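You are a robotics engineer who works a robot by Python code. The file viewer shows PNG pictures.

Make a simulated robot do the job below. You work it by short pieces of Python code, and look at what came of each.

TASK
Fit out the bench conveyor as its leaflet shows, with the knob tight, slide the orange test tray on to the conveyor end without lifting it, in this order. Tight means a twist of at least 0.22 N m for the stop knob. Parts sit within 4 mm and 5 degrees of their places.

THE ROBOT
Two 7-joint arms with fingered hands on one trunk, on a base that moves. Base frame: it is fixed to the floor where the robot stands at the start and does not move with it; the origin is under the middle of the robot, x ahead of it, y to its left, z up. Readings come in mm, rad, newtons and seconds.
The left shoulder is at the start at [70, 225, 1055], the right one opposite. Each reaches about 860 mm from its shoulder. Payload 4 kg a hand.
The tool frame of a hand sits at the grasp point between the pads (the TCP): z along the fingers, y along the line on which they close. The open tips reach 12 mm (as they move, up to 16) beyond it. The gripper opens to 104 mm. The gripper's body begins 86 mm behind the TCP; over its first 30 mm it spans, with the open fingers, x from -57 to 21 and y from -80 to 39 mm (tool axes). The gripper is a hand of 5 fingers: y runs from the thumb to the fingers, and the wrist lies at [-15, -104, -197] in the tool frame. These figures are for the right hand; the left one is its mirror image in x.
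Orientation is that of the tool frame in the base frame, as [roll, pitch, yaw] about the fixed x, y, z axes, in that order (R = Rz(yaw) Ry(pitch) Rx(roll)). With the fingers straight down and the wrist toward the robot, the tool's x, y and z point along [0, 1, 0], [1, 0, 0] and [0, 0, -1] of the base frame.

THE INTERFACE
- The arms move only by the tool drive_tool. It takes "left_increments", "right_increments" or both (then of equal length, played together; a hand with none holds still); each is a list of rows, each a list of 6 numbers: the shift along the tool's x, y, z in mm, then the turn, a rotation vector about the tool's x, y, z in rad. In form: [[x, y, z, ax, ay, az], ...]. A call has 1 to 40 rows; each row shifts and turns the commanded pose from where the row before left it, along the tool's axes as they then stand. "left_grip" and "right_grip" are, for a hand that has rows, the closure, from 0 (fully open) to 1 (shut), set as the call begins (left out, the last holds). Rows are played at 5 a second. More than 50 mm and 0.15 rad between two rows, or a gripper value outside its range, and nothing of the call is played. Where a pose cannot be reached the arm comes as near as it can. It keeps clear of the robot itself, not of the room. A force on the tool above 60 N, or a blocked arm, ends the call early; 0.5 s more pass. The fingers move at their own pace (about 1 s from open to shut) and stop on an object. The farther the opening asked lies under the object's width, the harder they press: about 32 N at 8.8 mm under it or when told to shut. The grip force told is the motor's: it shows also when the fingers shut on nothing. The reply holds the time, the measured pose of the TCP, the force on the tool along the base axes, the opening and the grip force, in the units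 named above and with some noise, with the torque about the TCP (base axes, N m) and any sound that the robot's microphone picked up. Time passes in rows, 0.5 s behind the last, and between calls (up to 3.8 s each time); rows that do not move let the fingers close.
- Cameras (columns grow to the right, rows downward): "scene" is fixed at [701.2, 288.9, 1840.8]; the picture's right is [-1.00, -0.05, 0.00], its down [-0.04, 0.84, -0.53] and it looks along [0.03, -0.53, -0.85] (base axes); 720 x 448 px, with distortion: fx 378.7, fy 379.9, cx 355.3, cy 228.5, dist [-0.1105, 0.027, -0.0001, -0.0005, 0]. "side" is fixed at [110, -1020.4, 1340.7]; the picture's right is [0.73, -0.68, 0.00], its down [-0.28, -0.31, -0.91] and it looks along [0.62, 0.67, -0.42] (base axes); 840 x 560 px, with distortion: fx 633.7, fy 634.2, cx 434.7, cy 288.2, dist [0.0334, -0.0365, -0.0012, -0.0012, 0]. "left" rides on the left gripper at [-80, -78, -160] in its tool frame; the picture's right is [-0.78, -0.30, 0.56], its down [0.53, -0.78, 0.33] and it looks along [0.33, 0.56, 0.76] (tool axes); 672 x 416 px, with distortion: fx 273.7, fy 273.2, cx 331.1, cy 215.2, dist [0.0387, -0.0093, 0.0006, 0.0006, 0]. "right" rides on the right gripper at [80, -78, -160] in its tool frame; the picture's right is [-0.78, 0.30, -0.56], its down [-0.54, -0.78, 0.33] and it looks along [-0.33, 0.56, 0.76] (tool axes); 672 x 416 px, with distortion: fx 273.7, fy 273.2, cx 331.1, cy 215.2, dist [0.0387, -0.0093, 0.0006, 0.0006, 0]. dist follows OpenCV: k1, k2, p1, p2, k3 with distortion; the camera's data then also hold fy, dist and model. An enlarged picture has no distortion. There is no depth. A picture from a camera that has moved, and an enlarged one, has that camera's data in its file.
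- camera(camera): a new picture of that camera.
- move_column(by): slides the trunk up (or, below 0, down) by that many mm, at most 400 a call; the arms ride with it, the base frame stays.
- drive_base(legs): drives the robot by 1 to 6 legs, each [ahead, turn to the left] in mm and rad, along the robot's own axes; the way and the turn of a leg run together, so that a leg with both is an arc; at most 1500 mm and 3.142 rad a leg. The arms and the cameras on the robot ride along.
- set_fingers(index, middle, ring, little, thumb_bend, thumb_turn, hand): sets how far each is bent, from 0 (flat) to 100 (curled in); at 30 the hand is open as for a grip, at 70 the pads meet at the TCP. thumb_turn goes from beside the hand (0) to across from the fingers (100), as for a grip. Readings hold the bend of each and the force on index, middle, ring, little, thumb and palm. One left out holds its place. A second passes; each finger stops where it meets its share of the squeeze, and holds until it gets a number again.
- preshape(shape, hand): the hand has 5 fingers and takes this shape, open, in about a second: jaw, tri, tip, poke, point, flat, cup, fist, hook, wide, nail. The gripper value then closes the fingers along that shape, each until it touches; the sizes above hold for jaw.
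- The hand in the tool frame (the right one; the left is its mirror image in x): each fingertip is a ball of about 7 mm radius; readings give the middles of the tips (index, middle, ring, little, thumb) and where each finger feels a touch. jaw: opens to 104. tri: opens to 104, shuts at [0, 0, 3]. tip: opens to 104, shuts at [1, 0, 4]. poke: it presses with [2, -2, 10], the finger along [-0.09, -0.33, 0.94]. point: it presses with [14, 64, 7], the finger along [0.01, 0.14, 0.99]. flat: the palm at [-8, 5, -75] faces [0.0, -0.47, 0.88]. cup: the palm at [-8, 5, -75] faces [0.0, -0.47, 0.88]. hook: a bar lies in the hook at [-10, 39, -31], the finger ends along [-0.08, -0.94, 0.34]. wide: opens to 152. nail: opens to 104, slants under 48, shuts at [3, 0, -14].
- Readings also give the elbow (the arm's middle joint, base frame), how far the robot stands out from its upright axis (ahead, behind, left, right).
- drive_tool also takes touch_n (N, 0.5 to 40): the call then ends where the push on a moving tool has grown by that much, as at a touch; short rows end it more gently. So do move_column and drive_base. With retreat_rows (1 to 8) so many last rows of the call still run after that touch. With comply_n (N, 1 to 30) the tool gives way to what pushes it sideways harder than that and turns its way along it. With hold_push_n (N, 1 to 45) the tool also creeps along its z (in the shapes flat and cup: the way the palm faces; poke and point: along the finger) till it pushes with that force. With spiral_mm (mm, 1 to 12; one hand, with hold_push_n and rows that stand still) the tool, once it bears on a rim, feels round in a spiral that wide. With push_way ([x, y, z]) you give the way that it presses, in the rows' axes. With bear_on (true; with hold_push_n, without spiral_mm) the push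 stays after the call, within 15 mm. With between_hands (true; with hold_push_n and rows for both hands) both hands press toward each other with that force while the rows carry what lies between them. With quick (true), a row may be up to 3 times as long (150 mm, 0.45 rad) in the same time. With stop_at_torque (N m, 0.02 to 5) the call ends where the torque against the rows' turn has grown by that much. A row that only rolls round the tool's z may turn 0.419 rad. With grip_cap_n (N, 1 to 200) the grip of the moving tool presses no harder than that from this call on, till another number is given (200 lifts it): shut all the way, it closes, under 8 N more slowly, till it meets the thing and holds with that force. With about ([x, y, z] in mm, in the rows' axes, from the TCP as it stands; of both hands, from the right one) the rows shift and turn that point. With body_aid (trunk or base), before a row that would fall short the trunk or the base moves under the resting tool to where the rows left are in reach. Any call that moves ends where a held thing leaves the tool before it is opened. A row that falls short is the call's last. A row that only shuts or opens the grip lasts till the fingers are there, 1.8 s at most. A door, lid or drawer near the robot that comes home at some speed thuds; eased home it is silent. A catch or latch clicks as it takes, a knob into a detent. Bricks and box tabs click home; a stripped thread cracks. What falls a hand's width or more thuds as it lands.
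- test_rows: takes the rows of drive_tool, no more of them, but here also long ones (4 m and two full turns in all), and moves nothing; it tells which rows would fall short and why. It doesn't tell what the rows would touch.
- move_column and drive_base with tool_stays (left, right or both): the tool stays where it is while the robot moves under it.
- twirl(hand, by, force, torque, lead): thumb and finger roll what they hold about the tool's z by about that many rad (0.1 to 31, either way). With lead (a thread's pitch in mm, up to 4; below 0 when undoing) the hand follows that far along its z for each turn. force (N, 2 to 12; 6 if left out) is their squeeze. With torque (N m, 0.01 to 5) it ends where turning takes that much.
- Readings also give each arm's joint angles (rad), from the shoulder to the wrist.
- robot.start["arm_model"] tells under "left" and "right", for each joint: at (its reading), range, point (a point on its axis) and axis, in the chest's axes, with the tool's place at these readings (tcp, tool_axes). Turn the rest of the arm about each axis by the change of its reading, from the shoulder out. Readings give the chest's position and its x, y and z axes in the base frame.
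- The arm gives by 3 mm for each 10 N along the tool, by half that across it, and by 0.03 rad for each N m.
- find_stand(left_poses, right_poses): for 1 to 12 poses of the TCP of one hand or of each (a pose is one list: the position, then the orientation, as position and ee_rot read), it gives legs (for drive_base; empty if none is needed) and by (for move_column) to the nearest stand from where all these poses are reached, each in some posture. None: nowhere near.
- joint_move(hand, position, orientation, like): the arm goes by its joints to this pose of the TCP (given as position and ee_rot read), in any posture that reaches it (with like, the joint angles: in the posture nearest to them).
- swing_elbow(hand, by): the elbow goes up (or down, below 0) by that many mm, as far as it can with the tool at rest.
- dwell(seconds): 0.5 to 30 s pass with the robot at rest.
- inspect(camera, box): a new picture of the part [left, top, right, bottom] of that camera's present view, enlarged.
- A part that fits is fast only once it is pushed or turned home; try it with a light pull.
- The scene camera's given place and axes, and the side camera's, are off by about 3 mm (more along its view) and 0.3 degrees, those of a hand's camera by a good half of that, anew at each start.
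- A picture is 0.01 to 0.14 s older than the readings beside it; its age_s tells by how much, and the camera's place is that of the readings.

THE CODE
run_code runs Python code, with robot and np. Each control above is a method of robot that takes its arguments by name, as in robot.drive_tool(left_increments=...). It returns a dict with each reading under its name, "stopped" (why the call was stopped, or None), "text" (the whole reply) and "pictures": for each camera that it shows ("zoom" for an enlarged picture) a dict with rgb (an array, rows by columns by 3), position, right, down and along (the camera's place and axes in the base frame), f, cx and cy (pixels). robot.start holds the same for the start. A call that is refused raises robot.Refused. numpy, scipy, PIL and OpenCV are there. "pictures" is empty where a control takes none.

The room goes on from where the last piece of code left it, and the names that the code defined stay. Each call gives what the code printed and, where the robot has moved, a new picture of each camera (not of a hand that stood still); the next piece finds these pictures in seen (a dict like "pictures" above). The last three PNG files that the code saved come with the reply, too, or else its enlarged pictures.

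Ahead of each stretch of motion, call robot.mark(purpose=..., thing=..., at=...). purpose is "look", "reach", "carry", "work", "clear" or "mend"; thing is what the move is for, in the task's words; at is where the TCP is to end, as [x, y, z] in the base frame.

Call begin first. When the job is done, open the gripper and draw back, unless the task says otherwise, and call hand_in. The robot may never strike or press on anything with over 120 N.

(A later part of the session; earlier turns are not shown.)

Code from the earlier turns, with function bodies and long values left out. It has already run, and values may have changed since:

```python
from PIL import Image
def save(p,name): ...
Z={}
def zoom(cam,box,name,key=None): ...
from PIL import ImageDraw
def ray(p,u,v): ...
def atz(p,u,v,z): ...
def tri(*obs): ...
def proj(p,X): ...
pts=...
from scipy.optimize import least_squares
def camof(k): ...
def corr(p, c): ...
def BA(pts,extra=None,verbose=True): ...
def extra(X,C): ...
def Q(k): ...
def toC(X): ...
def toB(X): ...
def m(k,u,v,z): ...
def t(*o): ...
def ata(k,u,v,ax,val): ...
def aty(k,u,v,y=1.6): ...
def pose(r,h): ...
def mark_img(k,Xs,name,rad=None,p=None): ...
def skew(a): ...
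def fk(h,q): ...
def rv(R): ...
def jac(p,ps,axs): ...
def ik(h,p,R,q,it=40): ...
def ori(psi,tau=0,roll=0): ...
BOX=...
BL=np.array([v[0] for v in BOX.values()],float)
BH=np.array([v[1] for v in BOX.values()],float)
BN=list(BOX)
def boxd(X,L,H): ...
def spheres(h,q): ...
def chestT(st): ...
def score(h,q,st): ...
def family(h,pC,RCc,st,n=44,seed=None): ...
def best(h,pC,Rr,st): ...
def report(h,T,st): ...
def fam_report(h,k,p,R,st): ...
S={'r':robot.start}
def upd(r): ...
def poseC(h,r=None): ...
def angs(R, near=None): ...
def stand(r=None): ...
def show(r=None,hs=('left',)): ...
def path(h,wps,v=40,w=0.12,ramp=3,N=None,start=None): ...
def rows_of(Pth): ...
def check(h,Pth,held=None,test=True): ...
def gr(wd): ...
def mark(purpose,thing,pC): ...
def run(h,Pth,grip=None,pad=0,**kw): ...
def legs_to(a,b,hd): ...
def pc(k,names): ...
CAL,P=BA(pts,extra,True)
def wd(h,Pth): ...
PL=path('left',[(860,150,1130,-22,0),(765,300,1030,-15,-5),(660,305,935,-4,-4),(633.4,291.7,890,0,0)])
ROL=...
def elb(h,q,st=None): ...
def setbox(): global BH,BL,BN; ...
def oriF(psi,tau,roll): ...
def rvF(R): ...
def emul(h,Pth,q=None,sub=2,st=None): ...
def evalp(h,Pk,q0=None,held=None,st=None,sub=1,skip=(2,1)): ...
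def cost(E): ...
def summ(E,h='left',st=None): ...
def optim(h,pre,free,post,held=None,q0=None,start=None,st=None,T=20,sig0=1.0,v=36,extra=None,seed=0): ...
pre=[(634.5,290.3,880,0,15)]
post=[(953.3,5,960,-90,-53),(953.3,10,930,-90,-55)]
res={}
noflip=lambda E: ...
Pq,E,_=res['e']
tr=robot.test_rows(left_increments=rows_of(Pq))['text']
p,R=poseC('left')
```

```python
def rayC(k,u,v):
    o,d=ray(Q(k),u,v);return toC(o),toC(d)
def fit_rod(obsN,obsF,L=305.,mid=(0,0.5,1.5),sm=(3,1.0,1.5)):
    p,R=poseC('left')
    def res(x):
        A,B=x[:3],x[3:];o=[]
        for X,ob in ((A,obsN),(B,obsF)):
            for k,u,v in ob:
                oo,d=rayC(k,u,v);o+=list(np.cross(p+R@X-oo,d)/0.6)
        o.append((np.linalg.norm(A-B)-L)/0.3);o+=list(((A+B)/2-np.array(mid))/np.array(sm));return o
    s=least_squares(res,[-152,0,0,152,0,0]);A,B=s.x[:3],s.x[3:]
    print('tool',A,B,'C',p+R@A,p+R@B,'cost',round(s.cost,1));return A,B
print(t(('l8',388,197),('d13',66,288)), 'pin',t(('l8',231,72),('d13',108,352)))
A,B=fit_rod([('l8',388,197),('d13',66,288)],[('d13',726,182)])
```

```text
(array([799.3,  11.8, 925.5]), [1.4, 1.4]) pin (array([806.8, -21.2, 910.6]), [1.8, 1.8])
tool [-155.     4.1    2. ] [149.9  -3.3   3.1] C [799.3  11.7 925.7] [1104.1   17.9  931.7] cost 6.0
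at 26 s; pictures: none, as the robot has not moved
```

```python
print(Z['l4']['position'],Z['l5']['position'],Z['l6']['position'],Z['l7']['position'])
print(proj(Q('l8'),P['pinN1_top']),proj(Q('d13'),P['pinN1_top']),proj(Q('l8'),P['railA_h1']))
pts['R1e']+=[('l6',465,275)];pts['R2e']+=[('l6',316,143)];pts['R3e']+=[('l6',205,46)]
pts['pinN1_top']+=[('l8',231,72)]
pts['tipS1']=[('l8',388,197),('d13',66,288)]
pts['railA_cL']=[('l8',495,239),('s6',231,69)];pts['railA_cR']=[('l8',552,212),('s6',252,82)]
CAL,P=BA(pts,extra,True)
for k in ['pinN1_top','pinN2_top','pinF1_top','pinF2_top','R1e','R2e','R2s','R3e','stud_top','tipS1']: print(k,toC(P[k]))
```

```text
[ 659.4 -467.3 1416.4] [ 659.4 -467.3 1416.4] [ 594.3  -37.5 1049.1] [ 594.3  -37.5 1049.1]
[252.1  67.1] [108.6 352. ] [492.9   2.9]
scene [ 1.4 -2.  -4.7] [-0.05, 0.32, -0.1]
side [ 0.8  0.4 -5. ] [0.21, 0.09, 0.2]
right [ 0.8  0.9 -0.9] [0.02, 0.26, 0.15]
left [ 2.4 -0.7 -1.3] [0.16, -0.04, 0.01]
pinN1_top [ 724.3 -356.   912.8] [0.4, 0.7, 2.6, 0.7]
pinN1_base [ 724.3 -355.5  892.7] [0.8, 0.5]
pinN2_top [ 644.4 -529.   913. ] [0.5, 0.2, 0.5]
pinN2_base [ 644.1 -529.6  893.1] [0.3, 0.1]
railA_h1 [ 673.4 -287.4  851.1] [0.2, 0.1]
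railA_h2 [ 575.3 -450.8  851.2] [0.2, 0.3, 0.5]
foot1 [ 740.9 -283.4  828.5] [0.3, 0.5]
foot2 [ 573.5 -648.1  828.4] [0.7, 0.5, 0.6, 1.5]
y1 [ 472.  -523.9  857.5] [0.3, 0.1, 0.2]
y2 [ 456.2 -560.4  857.6] [0.6, 0.4, 0.4]
y3 [ 440.3 -596.9  857.5] [0.6, 0.7, 0.8]
knob [ 512.1 -596.7  839.9] [0.7, 0.3, 0.7]
pinF1_top [ 992.3 -479.7  913.1] [0.7, 0.5]
pinF2_top [ 913.  -651.8  913. ] [0.5, 0.1]
pinF1_base [ 994.1 -479.1  892.5] [0.1, 0.1]
pinF2_base [ 913.9 -652.3  892.7] [0.8, 0.2]
spinN_top [ 680.9 -707.   914.4] [0.6, 0.4]
trayNE [ 772.1 -293.  1004.4] [0.5, 0.1, 0.3]
trayFE [1009.7 -401.1 1004.2] [1.7, 0.7, 0.3]
trayFS [1172.   -45.8 1004.4] [0.3, 0.2]
trayNS [ 935.7   61.5 1004.5] [1.5, 1.2]
R1e [ 634.2 -139.3  846.9] [0.8, 0.2, 0.7, 1.6, 0.5]
R2e [ 686.6 -163.6  846.8] [1.5, 0.2, 0.7, 1.5, 0.9]
R3e [ 739.5 -187.6  846.9] [1.5, 0.8, 0.2, 0.1, 2.5]
R1s [761.8 138.9 847. ] [0.7, 1.2]
R2s [814.8 114.8 847. ] [0.7, 1.2]
R3s [867.6  90.3 847. ] [0.7, 1.1]
Rrs [ 611.6 -189.1  847. ] [0.4, 0.4]
Rre [ 484.  -468.1  846.9] [0.9, 1.3, 1.0]
foot0 [895.1  52.9 828.2] [0.5, 0.5]
scr3 [ 776.1 -245.6  921. ] [0.0, 0.1]
leafTL [1181.9 -497.  1177. ] [0.2, 0.3]
leafBR [ 868.2 -813.8  921.2] [0.4, 0.4]
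spinF_top [ 753.7 -740.9  913.8] [0.8, 0.7]
stud_top [ 717.5 -722.9  941.9] [0.2, 0.1]
tipS1 [ 731.1 -323.2  928. ] [0.1, 0.2]
railA_cL [ 711.3 -237.8  850.8] [0.0, 0.0]
railA_cR [ 699.7 -231.   851.2] [0.5, 1.7]
pinN1_top [806.7 -22.9 912.8]
pinN2_top [ 806.  -213.5  913. ]
pinF1_top [1101.9  -24.   913.1]
pinF2_top [1101.3 -213.6  913. ]
R1e [634.7 136.8 846.9]
R2e [692.6 136.5 846.8]
R2s [693.5 443.  847. ]
R3e [750.6 136.6 846.9]
stud_top [ 953.  -359.4  941.9]
tipS1 [799.3   9.8 928. ]
at 26 s; pictures: none, as the robot has not moved
```

```python
from scipy.ndimage import map_coordinates, gaussian_filter
def cyl_edges(k,A,B,rad,ts,sides=(1,-1),win=2.5):
    # A,B in C frame; returns found silhouette pixels
    q=Q(k);img=gaussian_filter(np.asarray(q['rgb'],float),(1,1,0));o=toC(q['position']);ax=(B-A)/np.linalg.norm(B-A);out=[]
    for t_ in ts:
        X=A+(B-A)*t_;v=X-o;v=v-ax*(v@ax);D=np.linalg.norm(v);v/=D;n=np.cross(ax,v)
        for s in sides:
            dirn=s*n*np.sqrt(1-(rad/D)**2)-v*rad/D
            ds=np.linspace(-win,win,41);uv=proj(q,toB(X+np.outer(rad+ds,dirn)))
            if uv.min()<2 or uv[:,0].max()>img.shape[1]-3 or uv[:,1].max()>img.shape[0]-3: continue
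            pr=np.stack([map_coordinates(img[...,c],[uv[:,1],uv[:,0]],order=1) for c in range(3)],1)
            g=np.linalg.norm(np.gradient(pr,axis=0),axis=1);i=g.argmax()
            if 1<i<39: out.append((k,uv[i,0],uv[i,1]))
    return out
def fit_rod(obsN,obsF,sil=(),L=305.,mid=(-1,0.5,1.5),sm=(3,2.0,2.0),rad=18,x0=None):
    p,R=poseC('left');rs=[rayC(*s) for s in sil]
    def res(x):
        A,B=x[:3],x[3:];o=[]
        for X,ob in ((A,obsN),(B,obsF)):
            for k,u,v in ob:
                oo,d=rayC(k,u,v);o+=list(np.cross(p+R@X-oo,d)/0.5)
        a=p+R@A;ax=R@(B-A)
        for oo,d in rs:
            n=np.cross(d,ax);o.append((abs((a-oo)@n)/np.linalg.norm(n)-rad)/0.8)
        o.append((np.linalg.norm(A-B)-L)/0.3);o+=list(((A+B)/2-np.array(mid))/np.array(sm));return o
    s=least_squares(res,x0 if x0 is not None else [-152,0,0,152,0,0],loss='soft_l1');A,B=s.x[:3],s.x[3:]
    print('tool',A,B,'C',p+R@A,p+R@B,'cost',round(s.cost,1),len(s.fun));return A,B
def draw(k,obs,name):
    im=Image.fromarray(np.asarray(Z[k]['rgb']).astype(np.uint8));d=ImageDraw.Draw(im)
    for kk,u,v in obs:
        if kk==k: d.ellipse([u-2,v-2,u+2,v+2],outline=(0,255,0))
    im.save(name)
oN=[('l8',388,197),('d13',66,288)];oF=[('d13',726,182)]
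A,B=fit_rod(oN,oF);p,R=poseC('left')
sil=cyl_edges('l8',p+R@A,p+R@B,18,np.linspace(.07,.25,8))+cyl_edges('d13',p+R@A,p+R@B,18,[.1,.15,.2,.25,.3,.35,.4,.87,.9,.93])+cyl_edges('s14',p+R@A,p+R@B,18,np.linspace(.62,.9,8),sides=(1,-1),win=4)
draw('l8',sil,'a.png');draw('d13',sil,'b.png');draw('s14',sil,'c.png')
sil=[s for s in sil if s[0]!='s14' or s[2]<113+(s[1]-195)*0.42+8]
A,B=fit_rod(oN,oF,sil)
```

```text
tool [-154.9    3.3   -0.8] [150.   -2.6  -1.2] C [799.3   9.9 927.9] [1104.3   14.   933.6] cost 0.8 13
tool [-154.7    3.4   -0.8] [150.4  -3.1   1.2] C [799.6   9.8 927.9] [1104.7   16.3  932.6] cost 4.4 49
at 26 s; pictures: a.png, b.png, c.png
```

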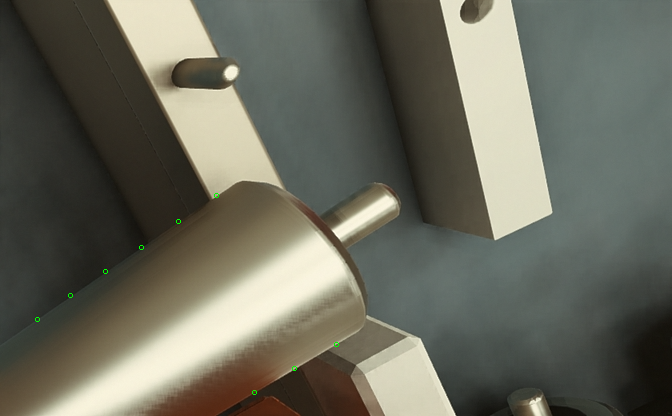

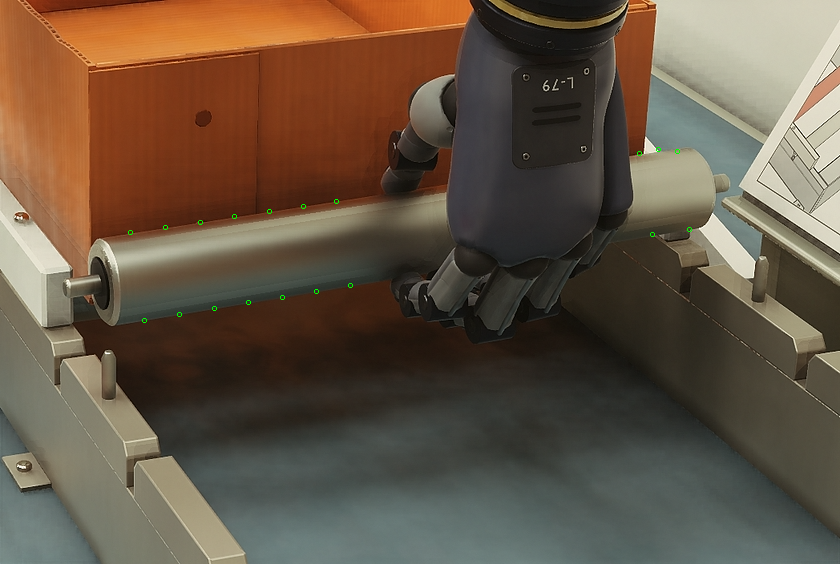

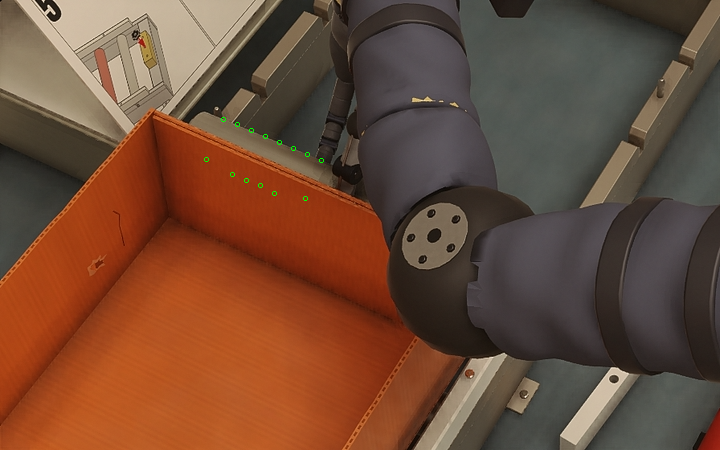

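```python
def tcp_for(A,B,TA,TB,psi,tau):
    A,B,TA,TB=[np.array(x,float) for x in (A,B,TA,TB)];dt=(TB-TA)/np.linalg.norm(TB-TA);d=(B-A)/np.linalg.norm(B-A)
    s=least_squares(lambda x:ori(x[0],tau,x[1])@d-dt,[psi,0]);R=ori(s.x[0],tau,s.x[1])
    return np.r_[(TA+TB)/2-R@(A+B)/2,s.x[0],tau,s.x[1]]
def slotT(i,z=880.4):
    b=24.0-95*(i-1);return (801.5,b+0.3,z),(1106.5,b-0.3,z)
X=tcp_for(A,B,*slotT(1),-90,-55);print(np.round(X,2).tolist())
P1=path('left',[X+[0,-3,26,0,0,0],X+[0,0,14,0,0,0],X+[0,0,-2,0,0,0]],v=5,ramp=1)
summ(evalp('left',P1))
mark('carry','steel roller',X)
r=run('left',P1,touch_n=5);show()
```

```text
[956.15, 23.86, 880.63, -91.12, -55.0, -0.78]
 n 12 err 0.0 lim 0.19 j 6 row 1 room 47 self 174 held 99 dqmax 0.01 qend [1.03, 0.51, -1.14, 1.07, -2.24, 1.71, 2.42] elb [ 761.  146. 1120.] cost 4.0
t 28.5 stopped None stand [ 317.4  -72.8  -22.2 1266.4]
  left p [955.2  22.8 879.4] ang [-91.12, -55.15, -0.63] F [ 0.2 -0.  -1.6] M [0.0, 0.01, -0.04] w 26.6 gf 31.9 ff [16.7, 8.9, 4.4, 0.1, 29.1, 0.0]
    q [1.03, 0.51, -1.14, 1.08, -2.24, 1.71, 2.43] elb [ 764.  143. 1120.]
   ["left joints allow a turn about the tool's z of: [0.524, -0.698]"]
at 29 s; pictures: scene, left, side
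```

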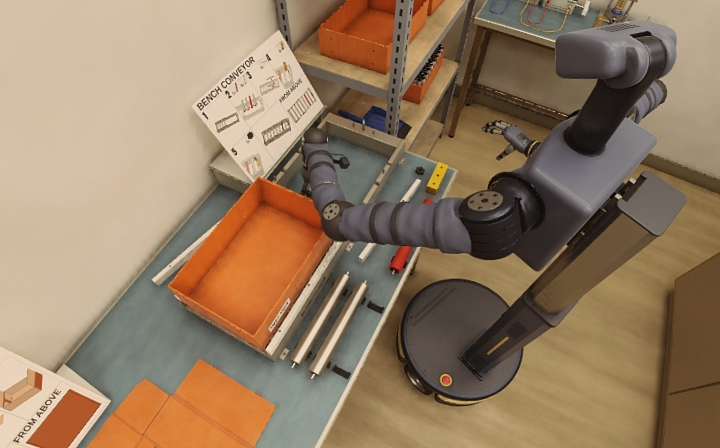

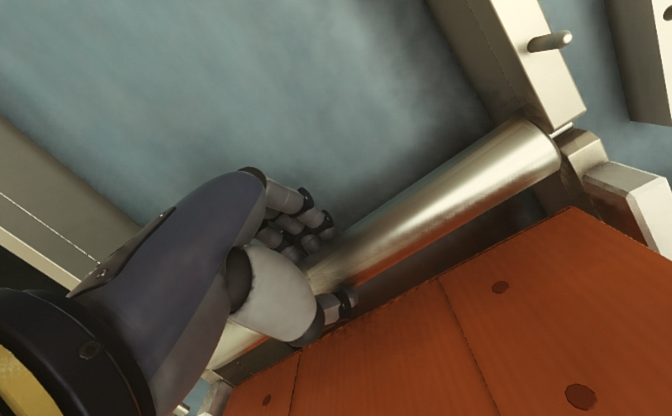

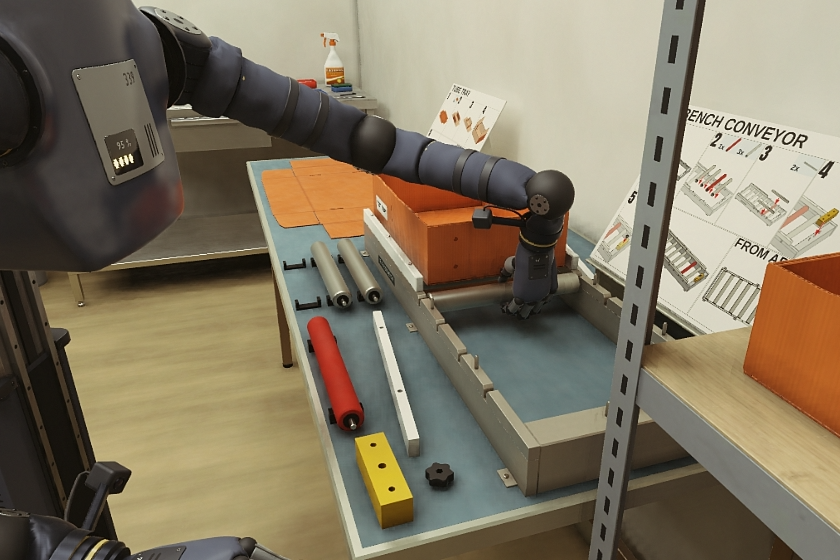

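```python
zoom('side',[405,245,615,345],'a.png','d14')
BOX['rollers']=([732,136,820],[769,443,865]);setbox()
def tooloff(x,dz,dy=0): return tuple(x[:3]+ori(*x[3:])@np.array([0,dy,dz]))+tuple(x[3:])
p,R=poseC('left');x0=np.r_[p,angs(R)]
HAND=np.array([[0,30,4,9],[28,30,0,9],[43,32,-12,9],[0,-30,3,9],[10,47,-40,11],[10,41,-12,9],[0,-45,-20,11]],float)
R2=np.array([693.0,289.8,846.4]);R3=np.array([751.0,289.8,846.4])
pre=[tooloff(x0,-32)];post=[tuple(R2+[0,0,45])+(0,15),tuple(R2)+(0,15)]
endm=lambda E: 20*np.sum(np.maximum(0,0.25-E['mg'][-1]))+0.3*len(E['qs'])
res['f']=optim('left',pre,[(935,-20,1020,-85,-35),(850,200,1060,-35,5),(740,295,970,-3,15)],post,HAND,T=30,extra=endm)
print(np.round(res['f'][1]['qs'][::3],2).tolist())
```

```text
evals 574 [[941.0, 5.0, 1019.0, -88.0, -31.0], [873.0, 248.0, 1070.0, -39.0, -4.0], [755.0, 287.0, 1016.0, -19.0, 7.0]]
 n 26 err 0.7 lim 0.12 j 4 row 21 room 47 self 167 held 24 dqmax 0.3 qend [0.69, 1.76, -2.2, 2.18, -0.97, -1.05, 2.6] elb [ 554.  427. 1295.] cost 11.0
[[1.03, 0.51, -1.14, 1.08, -2.24, 1.71, 2.43], [1.08, 0.49, -1.12, 1.12, -2.22, 1.79, 2.46], [1.08, 0.7, -0.88, 1.42, -1.98, 1.81, 2.51], [0.91, 0.99, -0.63, 1.65, -1.76, 1.68, 2.65], [0.53, 1.44, -0.39, 1.78, -1.5, 1.33, 2.76], [0.48, 2.01, -0.81, 1.9, -1.02, 0.66, 2.68], [0.7, 2.28, -1.35, 2.21, -0.96, 0.18, 2.64], [0.61, 2.23, -1.81, 2.39, -0.97, -0.54, 2.57], [0.69, 1.85, -2.16, 2.25, -0.97, -0.99, 2.57]]
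at 29 s; pictures: a.png
```

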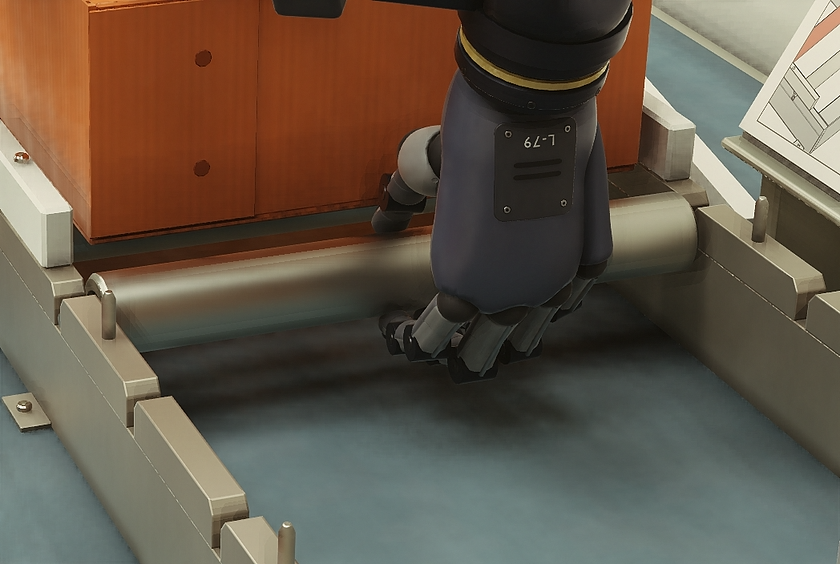

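```python
def T4(x):
    T=np.eye(4);T[:3,:3]=ori(*x[3:]);T[:3,3]=x[:3];return T
def x6(T): return np.r_[T[:3,3],angs(T[:3,:3])]
segs=[(PL[0],PL[-1]),(np.array([633.5,292.9,889.5,-0.25,0.26,0]),np.array([633.6,291.7,844.8,0,15,0])),(res['e'][0][0],res['e'][0][-1]),(P1[0],P1[-1])]
meas=[PL[0],segs[1][0],segs[2][0],segs[3][0],x0]
def chain(c0):
    T=T4(c0);o=[c0]
    for a,b in segs: T=T@np.linalg.inv(T4(a))@T4(b);o.append(x6(T))
    return np.array(o)
wt=np.array([1,1,1,4,4,4.])
s=least_squares(lambda c:((chain(c)-meas)*wt).ravel(),PL[0]);CH=chain(s.x)
for a,b in zip(CH,meas): print(np.round(a,2).tolist(),np.round(b-a,2).tolist())
```

```text
[894.72, -105.25, 1256.97, -22.2, -0.01, -0.04] [0.79, -0.54, -0.47, 0.18, -0.08, 0.09]
[634.08, 292.32, 889.5, -0.18, 0.04, -0.12] [-0.58, 0.58, -0.0, -0.07, 0.22, 0.12]
[634.0, 291.03, 844.8, 0.07, 14.77, -0.12] [0.32, -0.73, -0.3, -0.26, -0.13, -0.11]
[954.06, 12.01, 930.48, -89.74, -55.11, 0.13] [0.23, 0.95, 0.02, -0.06, 0.19, -0.02]
[955.93, 23.09, 878.65, -91.06, -55.19, -0.77] [-0.76, -0.26, 0.75, -0.06, 0.04, 0.14]
at 29 s; pictures: none, as the robot has not moved
```

```python
CMD={'left':CH[-1].copy()}
def meas6(h='left'):
    p,R=poseC(h);return np.r_[p,angs(R)]
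_path=path
def path(h,wps,start=None,**k): return _path(h,wps,start=CMD.get(h) if start is None else start,**k)
def run(h,Pth,grip=None,pad=0,lead=0,**kw):
    a={h+'_increments':[[0]*6]*lead+rows_of(Pth)+[[0]*6]*pad}
    if grip is not None: a[h+'_grip']=grip
    r=upd(robot.drive_tool(**a,**kw))
    if r['stopped'] is None and not any(k in kw for k in ('comply_n','hold_push_n','spiral_mm')):
        CMD[h]=x6(T4(CMD[h])@np.linalg.inv(T4(Pth[0]))@T4(Pth[-1]))
    else: CMD[h]=meas6(h)
    print('  meas-cmd',np.round(meas6(h)-CMD[h],2).tolist());return r
def grip(h,g,n=1,**kw): return upd(robot.drive_tool(**{h+'_increments':[[0]*6]*n,h+'_grip':g},**kw))
def ok(h,Pth):
    tr=robot.test_rows(**{h+'_increments':rows_of(Pth)})['text']
    if 'every row is in reach' not in tr: print(tr[:400])
    return 'every row is in reach' in tr
def part(Pth,z):
    return Pth
fr=[tuple(x) for x in res['f'][2]]
Pq=path('left',[tooloff(CMD['left'],-32)]+fr+[tuple(R2+[0,0,32])+(0,15)],v=36);E=evalp('left',Pq,held=HAND);summ(E)
Pd=path('left',[tuple(R2)+(0,15)],start=Pq[-1],v=10,ramp=1);E2=evalp('left',Pd,E['qs'][-1]);summ(E2)
if ok('left',Pq):
    mark('clear','steel roller',Pq[3]);grip('left',gr(45));show()
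    mark('reach','steel roller',R2);run('left',Pq);show()
```

```text
n 25 err 0.7 lim 0.14 j 4 row 21 room 47 self 167 held 24 dqmax 0.3 qend [0.7, 1.89, -2.15, 2.27, -0.97, -0.97, 2.55] elb [ 528.  429. 1327.] cost 10.6
 n 5 err 0.2 lim 0.25 j 4 row 1 room 61 self 167 held 99 dqmax 0.03 qend [0.7, 1.76, -2.21, 2.18, -0.97, -1.04, 2.59] elb [ 553.  427. 1295.] cost 1.9
t 29.7 stopped None stand [ 316.9  -72.9  -22.2 1266.4]
  left p [955.   22.6 879.3] ang [-91.12, -55.1, -0.57] F [-0.5  0.9  0.2] M [-0.02, 0.02, -0.01] w 45.6 gf 0.0 ff [0.0, 0.0, 0.0, 0.0, 0.1, 0.1]
    q [1.03, 0.51, -1.14, 1.08, -2.24, 1.71, 2.43] elb [ 764.  143. 1120.]
   ["left joints allow a turn about the tool's z of: [0.524, -0.698]"]
  meas-cmd [-0.83, -0.01, 1.1, -0.36, 0.27, 0.06]
t 35.3 stopped None stand [ 316.9  -72.7  -22.2 1266.2]
  left p [692.2 289.8 879.5] ang [-0.36, 15.27, 0.06] F [-0.3 -0.1 -0.3] M [-0.01, 0.02, -0.01] w 45.4 gf 0.1 ff [0.0, 0.0, 0.0, 0.0, 0.0, 0.0]
    q [0.68, 1.89, -2.14, 2.27, -0.98, -0.97, 2.56] elb [ 529.  430. 1328.]
   ["left joints allow a turn about the tool's z of: [3.142, -1.222]"]
at 35 s; pictures: scene, left, side
```

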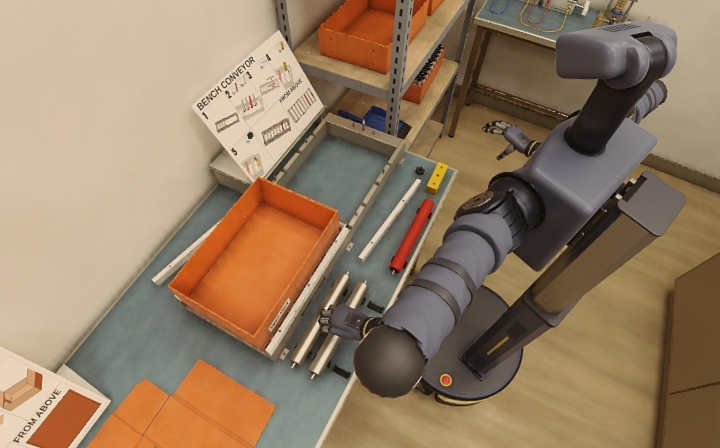

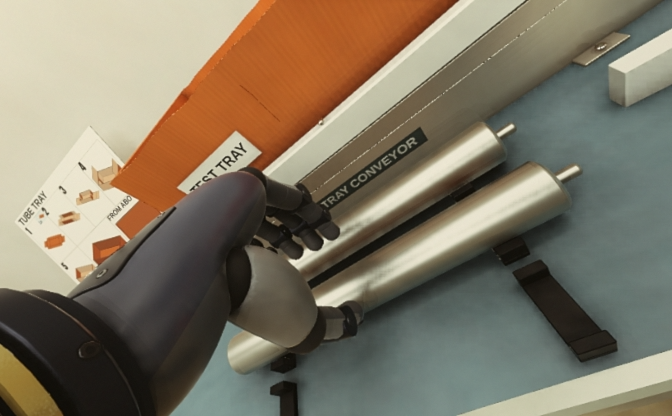

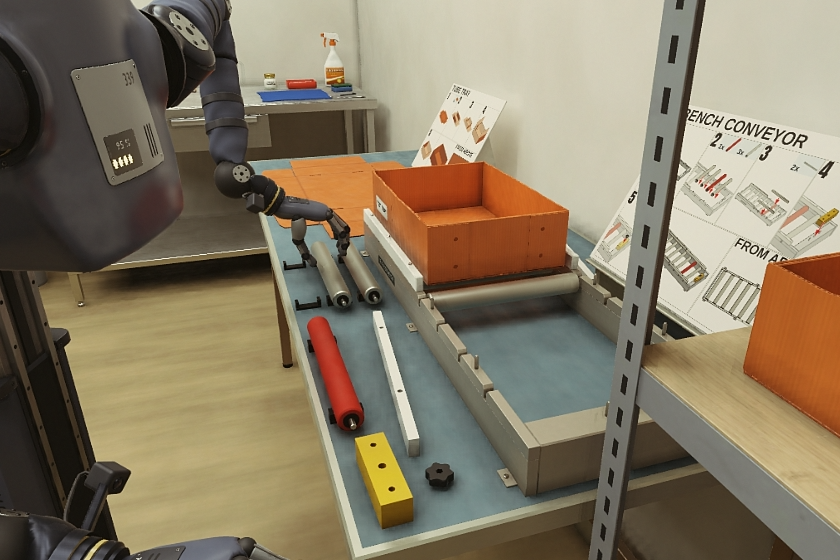

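```python
BOX['rol1']=([815,6,862],[1093,42,898.5]);setbox()
Pd=path('left',[tuple(R2+[0.3,0,-0.8])+(0,15)],v=10,ramp=1)
mark('reach','steel roller',R2);r=run('left',Pd);show()
grip('left',1.0);show();print(S['r']['left_fingertips'])
c=CMD['left']
pre=[(c[0],c[1],880,0,15)];post=[(956,-71,960,-91,-15),(956,-71,925,-91,-15)]
res['g']=optim('left',pre,[(735,300,940,-2,12),(800,250,1050,-12,22),(930,0,1055,-78,-10)],post,ROL,T=35,extra=endm)
print(np.round(res['g'][1]['qs'][::3],2).tolist())
```

```text
meas-cmd [-0.52, -0.62, 1.2, -0.36, 0.27, 0.06]
t 36.7 stopped None stand [ 316.9  -72.8  -22.2 1266.2]
  left p [692.8 289.2 846.8] ang [-0.36, 15.27, 0.06] F [0.  0.9 0.2] M [-0.01, 0.02, 0.0] w 45.4 gf 0.1 ff [0.0, 0.1, 0.0, 0.1, 0.1, 0.0]
    q [0.68, 1.76, -2.19, 2.18, -0.98, -1.05, 2.6] elb [ 556.  426. 1294.]
   ["left joints allow a turn about the tool's z of: [1.745, -1.047]"]
t 38.0 stopped None stand [ 317.1  -72.8  -22.2 1266.1]
  left p [692.9 289.1 847. ] ang [-0.25, 15.16, 0.11] F [ 1.1 -0.6 -0.8] M [0.06, -0.01, -0.14] w 27.0 gf 32.2 ff [16.6, 8.7, 4.9, 0.1, 29.4, 0.0]
    q [0.68, 1.76, -2.19, 2.19, -0.97, -1.05, 2.6] elb [ 556.  426. 1294.]
   ["left joints allow a turn about the tool's z of: [1.745, -1.047]"]
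[[-6.4, 21.8, 4.2], [10.9, 22.9, 4.1], [26.9, 22.4, 1.6], [42.4, 19.7, -11.7], [-0.3, -21.7, 2.8]]
evals 681 [[711.0, 315.0, 918.0, -3.0, 12.0], [767.0, 235.0, 1047.0, -27.0, 15.0], [941.0, -14.0, 1043.0, -84.0, -0.0]]
 n 23 err 0.4 lim 0.12 j 4 row 8 room 62 self 167 held 23 dqmax 0.22 qend [1.2, 0.74, -1.34, 1.29, -1.57, 1.18, 2.41] elb [ 769.  211. 1177.] cost 9.3
[[0.68, 1.76, -2.19, 2.19, -0.97, -1.05, 2.6], [0.67, 1.98, -2.08, 2.29, -0.97, -0.86, 2.56], [0.68, 2.29, -1.75, 2.35, -1.07, -0.38, 2.66], [0.95, 2.3, -1.54, 2.37, -1.26, 0.08, 2.78], [1.04, 1.93, -1.36, 2.19, -1.21, 0.41, 2.66], [1.09, 1.47, -1.18, 1.88, -1.24, 0.82, 2.55], [1.25, 1.01, -1.19, 1.53, -1.38, 1.19, 2.45], [1.24, 0.75, -1.33, 1.32, -1.56, 1.22, 2.43]]
at 38 s; pictures: scene, left, side
```

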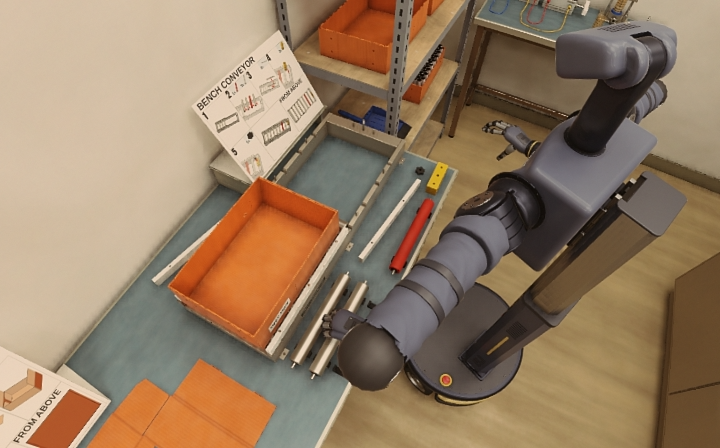

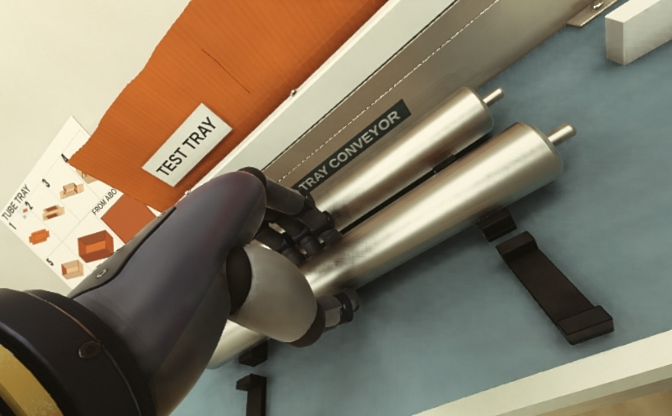

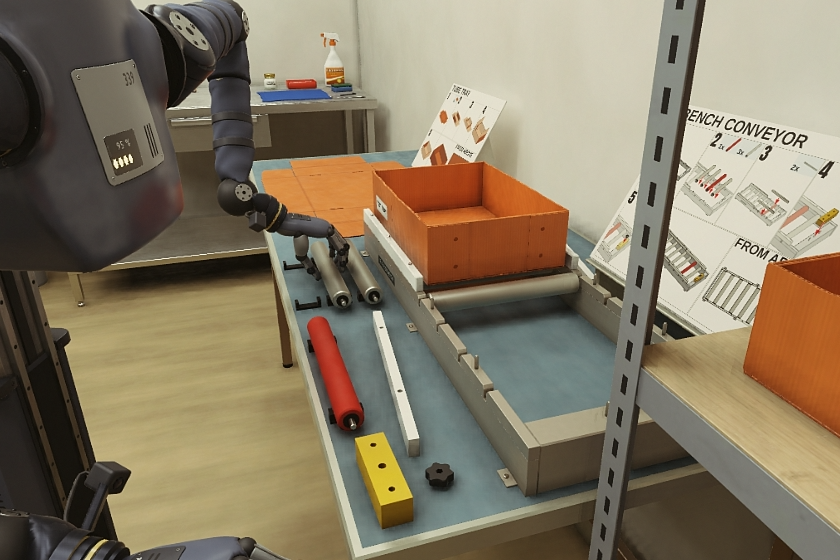

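```python
def dense_clear(Pk,held):
    # clearance on a dense and on a smoothed (corner-cutting) version
    D=np.vstack([a+(b-a)*f for a,b in zip(Pk[:-1],Pk[1:]) for f in np.arange(5)/5]+[Pk[-1]])
    Dp=np.vstack([[D[0]]*5,D,[D[-1]]*5]);Sm=np.array([Dp[i:i+11].mean(0) for i in range(len(D))]);o=[]
    for G in (D,Sm):
        w_=(999,)
        for x in G:
            if min(np.linalg.norm(x[:3]-Pk[0,:3]),np.linalg.norm(x[:3]-Pk[-1,:3]))>55:
                dd=boxd(x[:3]+held[:,:3]@oriF(*x[3:]).T,BL,BH)-held[:,3:4]
                if dd.min()<w_[0]: w_=(round(dd.min()),BN[np.unravel_index(dd.argmin(),dd.shape)[1]])
        o.append(w_)
    print(' dense',o);return min(o[0][0],o[1][0])
Pq=res['g'][0]
if dense_clear(Pq,ROL)>12 and ok('left',Pq):
    mark('carry','steel roller',(954,-71,880));run('left',Pq);show()
    zoom('left',[470,50,630,200],'a.png','l9');zoom('side',[420,245,630,345],'b.png','d15');zoom('scene',[255,135,375,245],'c.png','s15')
    p,R=poseC('left')
    for k in ('l9','d15','s15'): print(k,[proj(Q(k),toB(p+R@x)) for x in (A,B)])
```

```text
dense [(23, 'tray'), (19, 'tray')]
  meas-cmd [0.28, -1.76, -0.6, -0.06, 0.01, -0.11]
t 43.1 stopped None stand [ 317.4  -72.9  -22.2 1266.3]
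  left p [956.3 -72.8 924.4] ang [-91.06, -14.99, -0.11] F [-0.2 -0.4 -4.2] M [-0.02, 0.0, 0.03] w 24.5 gf 32.0 ff [17.2, 9.0, 5.1, 0.1, 30.4, 0.0]
    q [1.07, 0.7, -1.1, 1.29, -1.71, 1.3, 2.4] elb [ 759.  205. 1149.]
   ["left joints allow a turn about the tool's z of: [1.047, -0.349]"]
l9 [array([379.5, 185.1]), array([-624.1,  834.5])]
d15 [array([ 77.8, 319.9]), array([778.7, 216.5])]
s15 [array([567.6, 259.4]), array([224.2, 117.7])]
at 43 s; pictures: scene, left, side, a.png, b.png, c.png
```

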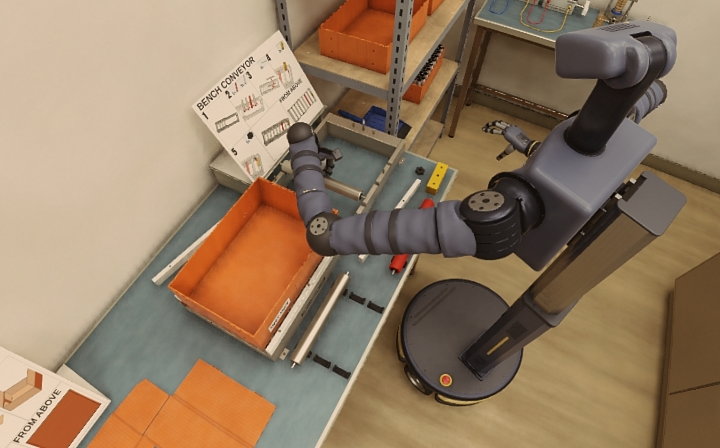

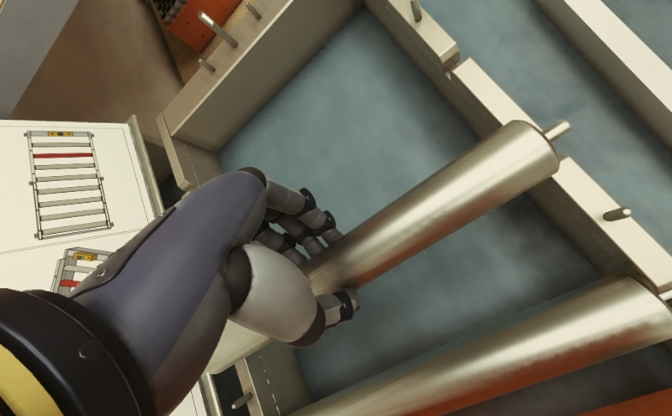

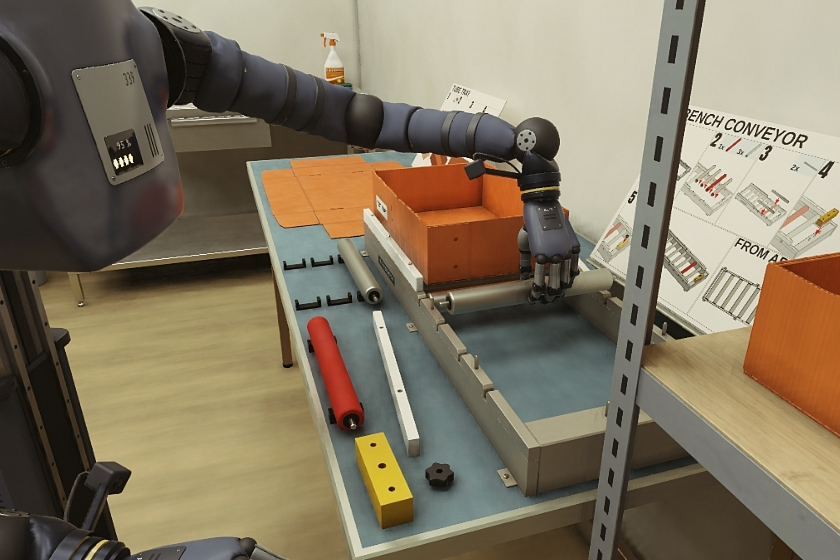

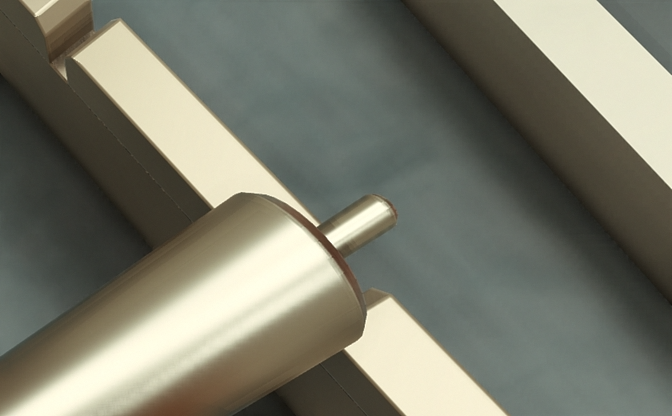

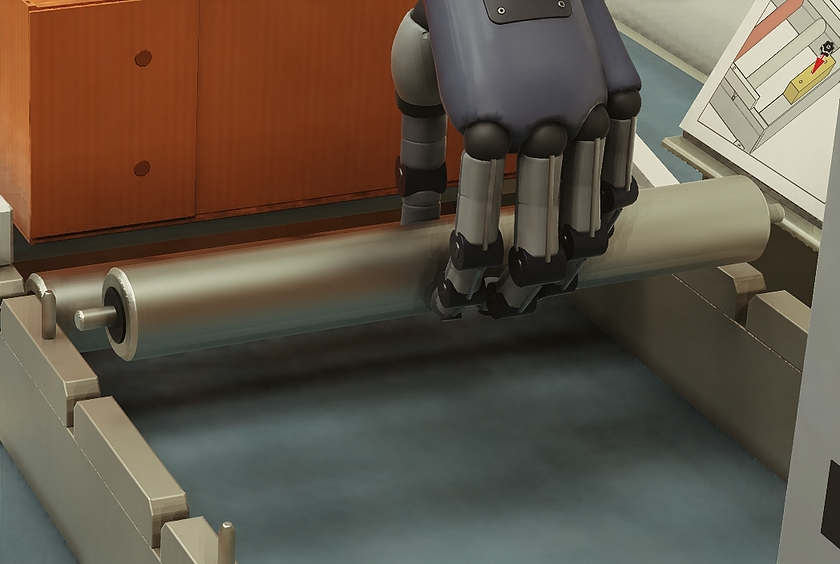

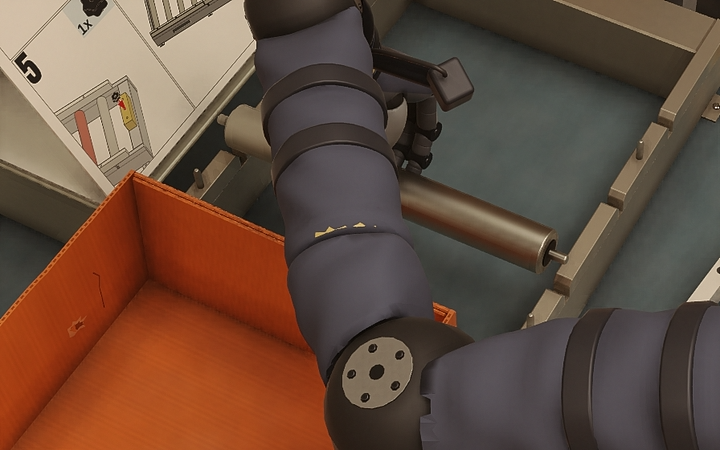

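```python
print(t(('s15',567,259.5),('d15',79,320)),t(('s15',220,119),('d15',782,212)),t(('s15',567,259.5),('d15',79,320),('l9',385,207)))
A,B=fit_rod([('s15',567,259.5),('d15',79,320)],[('s15',220,119),('d15',782,212)],sm=(5,5,5))
def place_roller(i,A,B,psi,tau,thing):
    X=tcp_for(A,B,*slotT(i),psi,tau);X=X+(CMD['left']-meas6())*0.7;print(np.round(X,2).tolist())
    P1=path('left',[X+[0,0,22,0,0,0],X+[0,0,-2.5,0,0,0]],v=5,ramp=1);summ(evalp('left',P1))
    mark('carry',thing,X);run('left',P1,touch_n=6);show()
place_roller(2,A,B,-91,-15,'steel roller')
zoom('side',[420,260,630,360],'a.png','d16')
```

```text
(array([802. , -73.3, 924.4]), [0.1, 0.1]) (array([1109.4,  -69.7,  923.9]), [0.5, 0.5]) (array([802.4, -71.4, 923.9]), [1.9, 0.4, 1.9])
tool [-153.7    3.3   -0.4] [151.9  -5.9   1.3] C [802.6 -73.2 924.3] [1108.2  -69.5  924.4] cost 5.6 16
[954.67, -71.18, 880.89, -91.83, -15.01, -0.05]
 n 11 err 0.0 lim 0.61 j 7 row 1 room 55 self 192 held 99 dqmax 0.01 qend [1.01, 0.67, -1.12, 1.22, -1.73, 1.22, 2.33] elb [ 754.  198. 1129.] cost 3.7
  meas-cmd [-0.72, -1.54, 1.61, 0.2, -0.04, -0.01]
t 45.7 stopped None stand [ 317.9  -71.7  -22.2 1265.2]
  left p [954.  -72.7 880. ] ang [-91.63, -15.05, -0.06] F [ 0.3  0.9 -0.7] M [-0.02, -0.02, 0.01] w 24.5 gf 31.8 ff [16.9, 9.3, 5.2, 0.0, 31.7, 0.0]
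    q [1.01, 0.67, -1.12, 1.22, -1.73, 1.22, 2.34] elb [ 757.  198. 1129.]
   ["left joints allow a turn about the tool's z of: [0.873, -0.524]"]
at 46 s; pictures: scene, left, side, a.png
```

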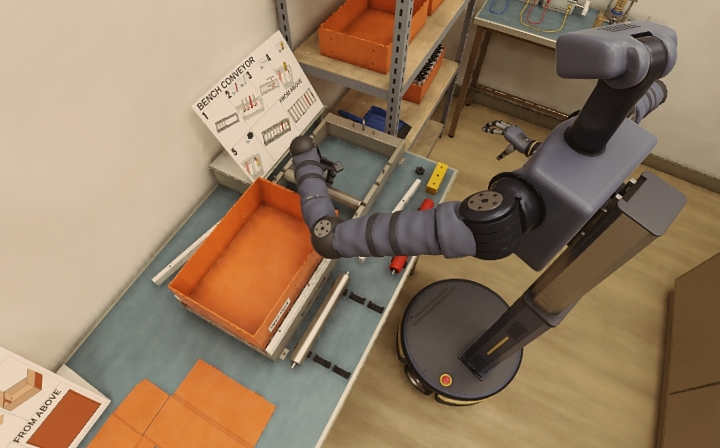

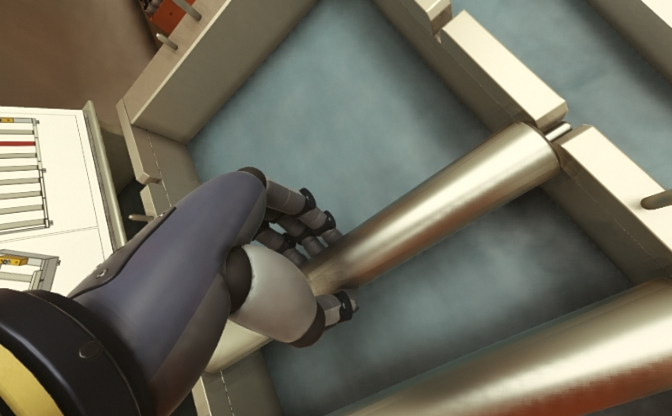

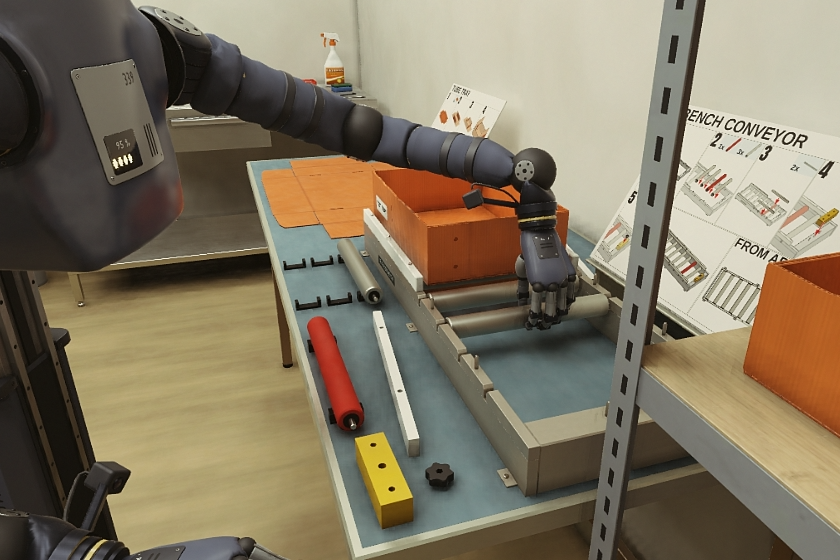

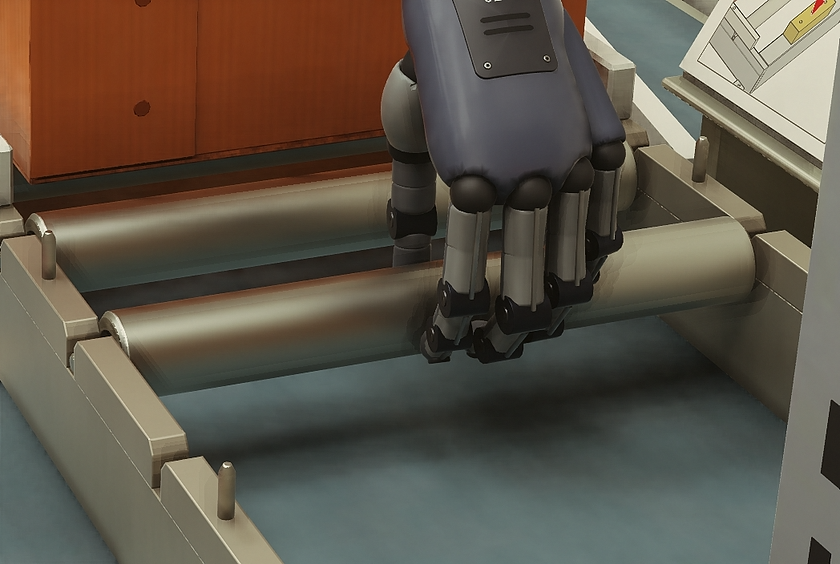

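```python
BOX['rol2']=([815,-89,862],[1093,-53,898.5]);del BOX['rollers'];setbox()
c=CMD['left'];R3g=R3+[0,0,0]
pre=[tooloff(c,-32)];post=[tuple(R3g+[-2,0,70])+(0,18),tuple(R3g+[0,0,30])+(0,18)]
res['h']=optim('left',pre,[(935,-20,1030,-80,-10),(850,200,1060,-35,5),(760,285,1000,-3,15)],post,HAND,T=30,extra=endm)
Pq,E,_=res['h'];dense_clear(Pq,HAND)
Pd=path('left',[tuple(R3g)+(0,18)],start=Pq[-1],v=10,ramp=1);E2=evalp('left',Pd,E['qs'][-1]);summ(E2)
pre=[(749,289.8,885,0,18)];post=[(955,-261,960,-91.5,5),(955,-261,925,-91.5,5)]
res['i']=optim('left',pre,[(745,290,960,-2,14),(800,200,1050,-25,15),(930,-80,1045,-78,0)],post,ROL,T=30,extra=endm,start=Pd[-1],q0=E2['qs'][-1])
dense_clear(res['i'][0],ROL)
Pd2=path('left',[(955,-261,878,-91.5,5)],start=res['i'][0][-1],v=10,ramp=1);summ(evalp('left',Pd2,res['i'][1]['qs'][-1]))
```

```text
evals 592 [[933.0, -18.0, 1014.0, -78.0, 4.0], [862.0, 180.0, 1095.0, -48.0, 10.0], [781.0, 266.0, 1057.0, -21.0, 10.0]]
 n 24 err 0.7 lim 0.12 j 4 row 19 room 38 self 190 held 22 dqmax 0.26 qend [0.52, 1.82, -1.86, 2.19, -0.87, -0.95, 2.57] elb [ 557.  425. 1316.] cost 9.7
 dense [(19, 'railN'), (20, 'railN')]
 n 5 err 0.1 lim 0.33 j 4 row 1 room 47 self 191 held 99 dqmax 0.02 qend [0.52, 1.72, -1.9, 2.11, -0.88, -1.0, 2.6] elb [ 573.  423. 1289.] cost 1.9
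evals 400 [[723.0, 324.0, 984.0, -6.0, 3.0], [848.0, 167.0, 1084.0, -48.0, 16.0], [914.0, -74.0, 1025.0, -85.0, 19.0]]
 n 28 err 0.7 lim 0.17 j 2 row 7 room 47 self 173 held 25 dqmax 0.25 qend [1.21, 0.39, -1.36, 0.97, -1.34, 0.89, 2.27] elb [ 781.   99. 1159.] cost 11.0
 dense [(19, 'railN'), (20, 'railN')]
 n 6 err 0.2 lim 0.74 j 7 row 1 room 70 self 163 held 99 dqmax 0.03 qend [1.14, 0.34, -1.35, 0.86, -1.32, 0.85, 2.16] elb [ 771.   85. 1137.] cost 2.2
at 46 s; pictures: none, as the robot has not moved
```

```python
Pall=np.vstack([Pq,Pd[1:]])
if ok('left',Pall):
    mark('clear','steel roller',Pq[3]);grip('left',gr(44))
    mark('reach','steel roller',R3g);r=run('left',Pall);show()
    if r['stopped'] is None and np.linalg.norm(r['left_force'])<5:
        grip('left',1.0);show();print(S['r']['left_fingertips'])
```

```text
meas-cmd [1.34, 0.64, 0.3, -0.02, 0.14, 0.11]
t 53.1 stopped None stand [ 317.6  -71.6  -22.2 1265. ]
  left p [752.3 290.4 846.7] ang [-0.02, 18.14, 0.11] F [ 0.4 -0.1  0.4] M [-0.0, -0.04, -0.01] w 43.1 gf 0.1 ff [0.1, 0.0, 0.0, 0.0, 0.0, 0.1]
    q [0.64, 1.74, -2.01, 2.11, -0.89, -0.98, 2.58] elb [ 565.  423. 1287.]
   ["left joints allow a turn about the tool's z of: [3.142, -1.222]"]
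t 54.9 stopped None stand [ 317.1  -71.8  -22.2 1265. ]
  left p [752.1 290.1 846.5] ang [-0.3, 18.14, 0.17] F [-0.8  0.7  2.4] M [0.05, -0.02, -0.13] w 25.6 gf 32.0 ff [17.9, 9.0, 5.6, 0.1, 32.1, 0.0]
    q [0.64, 1.73, -2.01, 2.11, -0.89, -0.98, 2.58] elb [ 569.  421. 1289.]
   ["left joints allow a turn about the tool's z of: [3.142, -1.222]"]
[[-6.0, 22.4, 3.6], [10.5, 23.2, 3.9], [27.6, 22.5, 0.9], [42.8, 18.6, -12.1], [-0.3, -22.5, 2.9]]
at 55 s; pictures: scene, left, side
```

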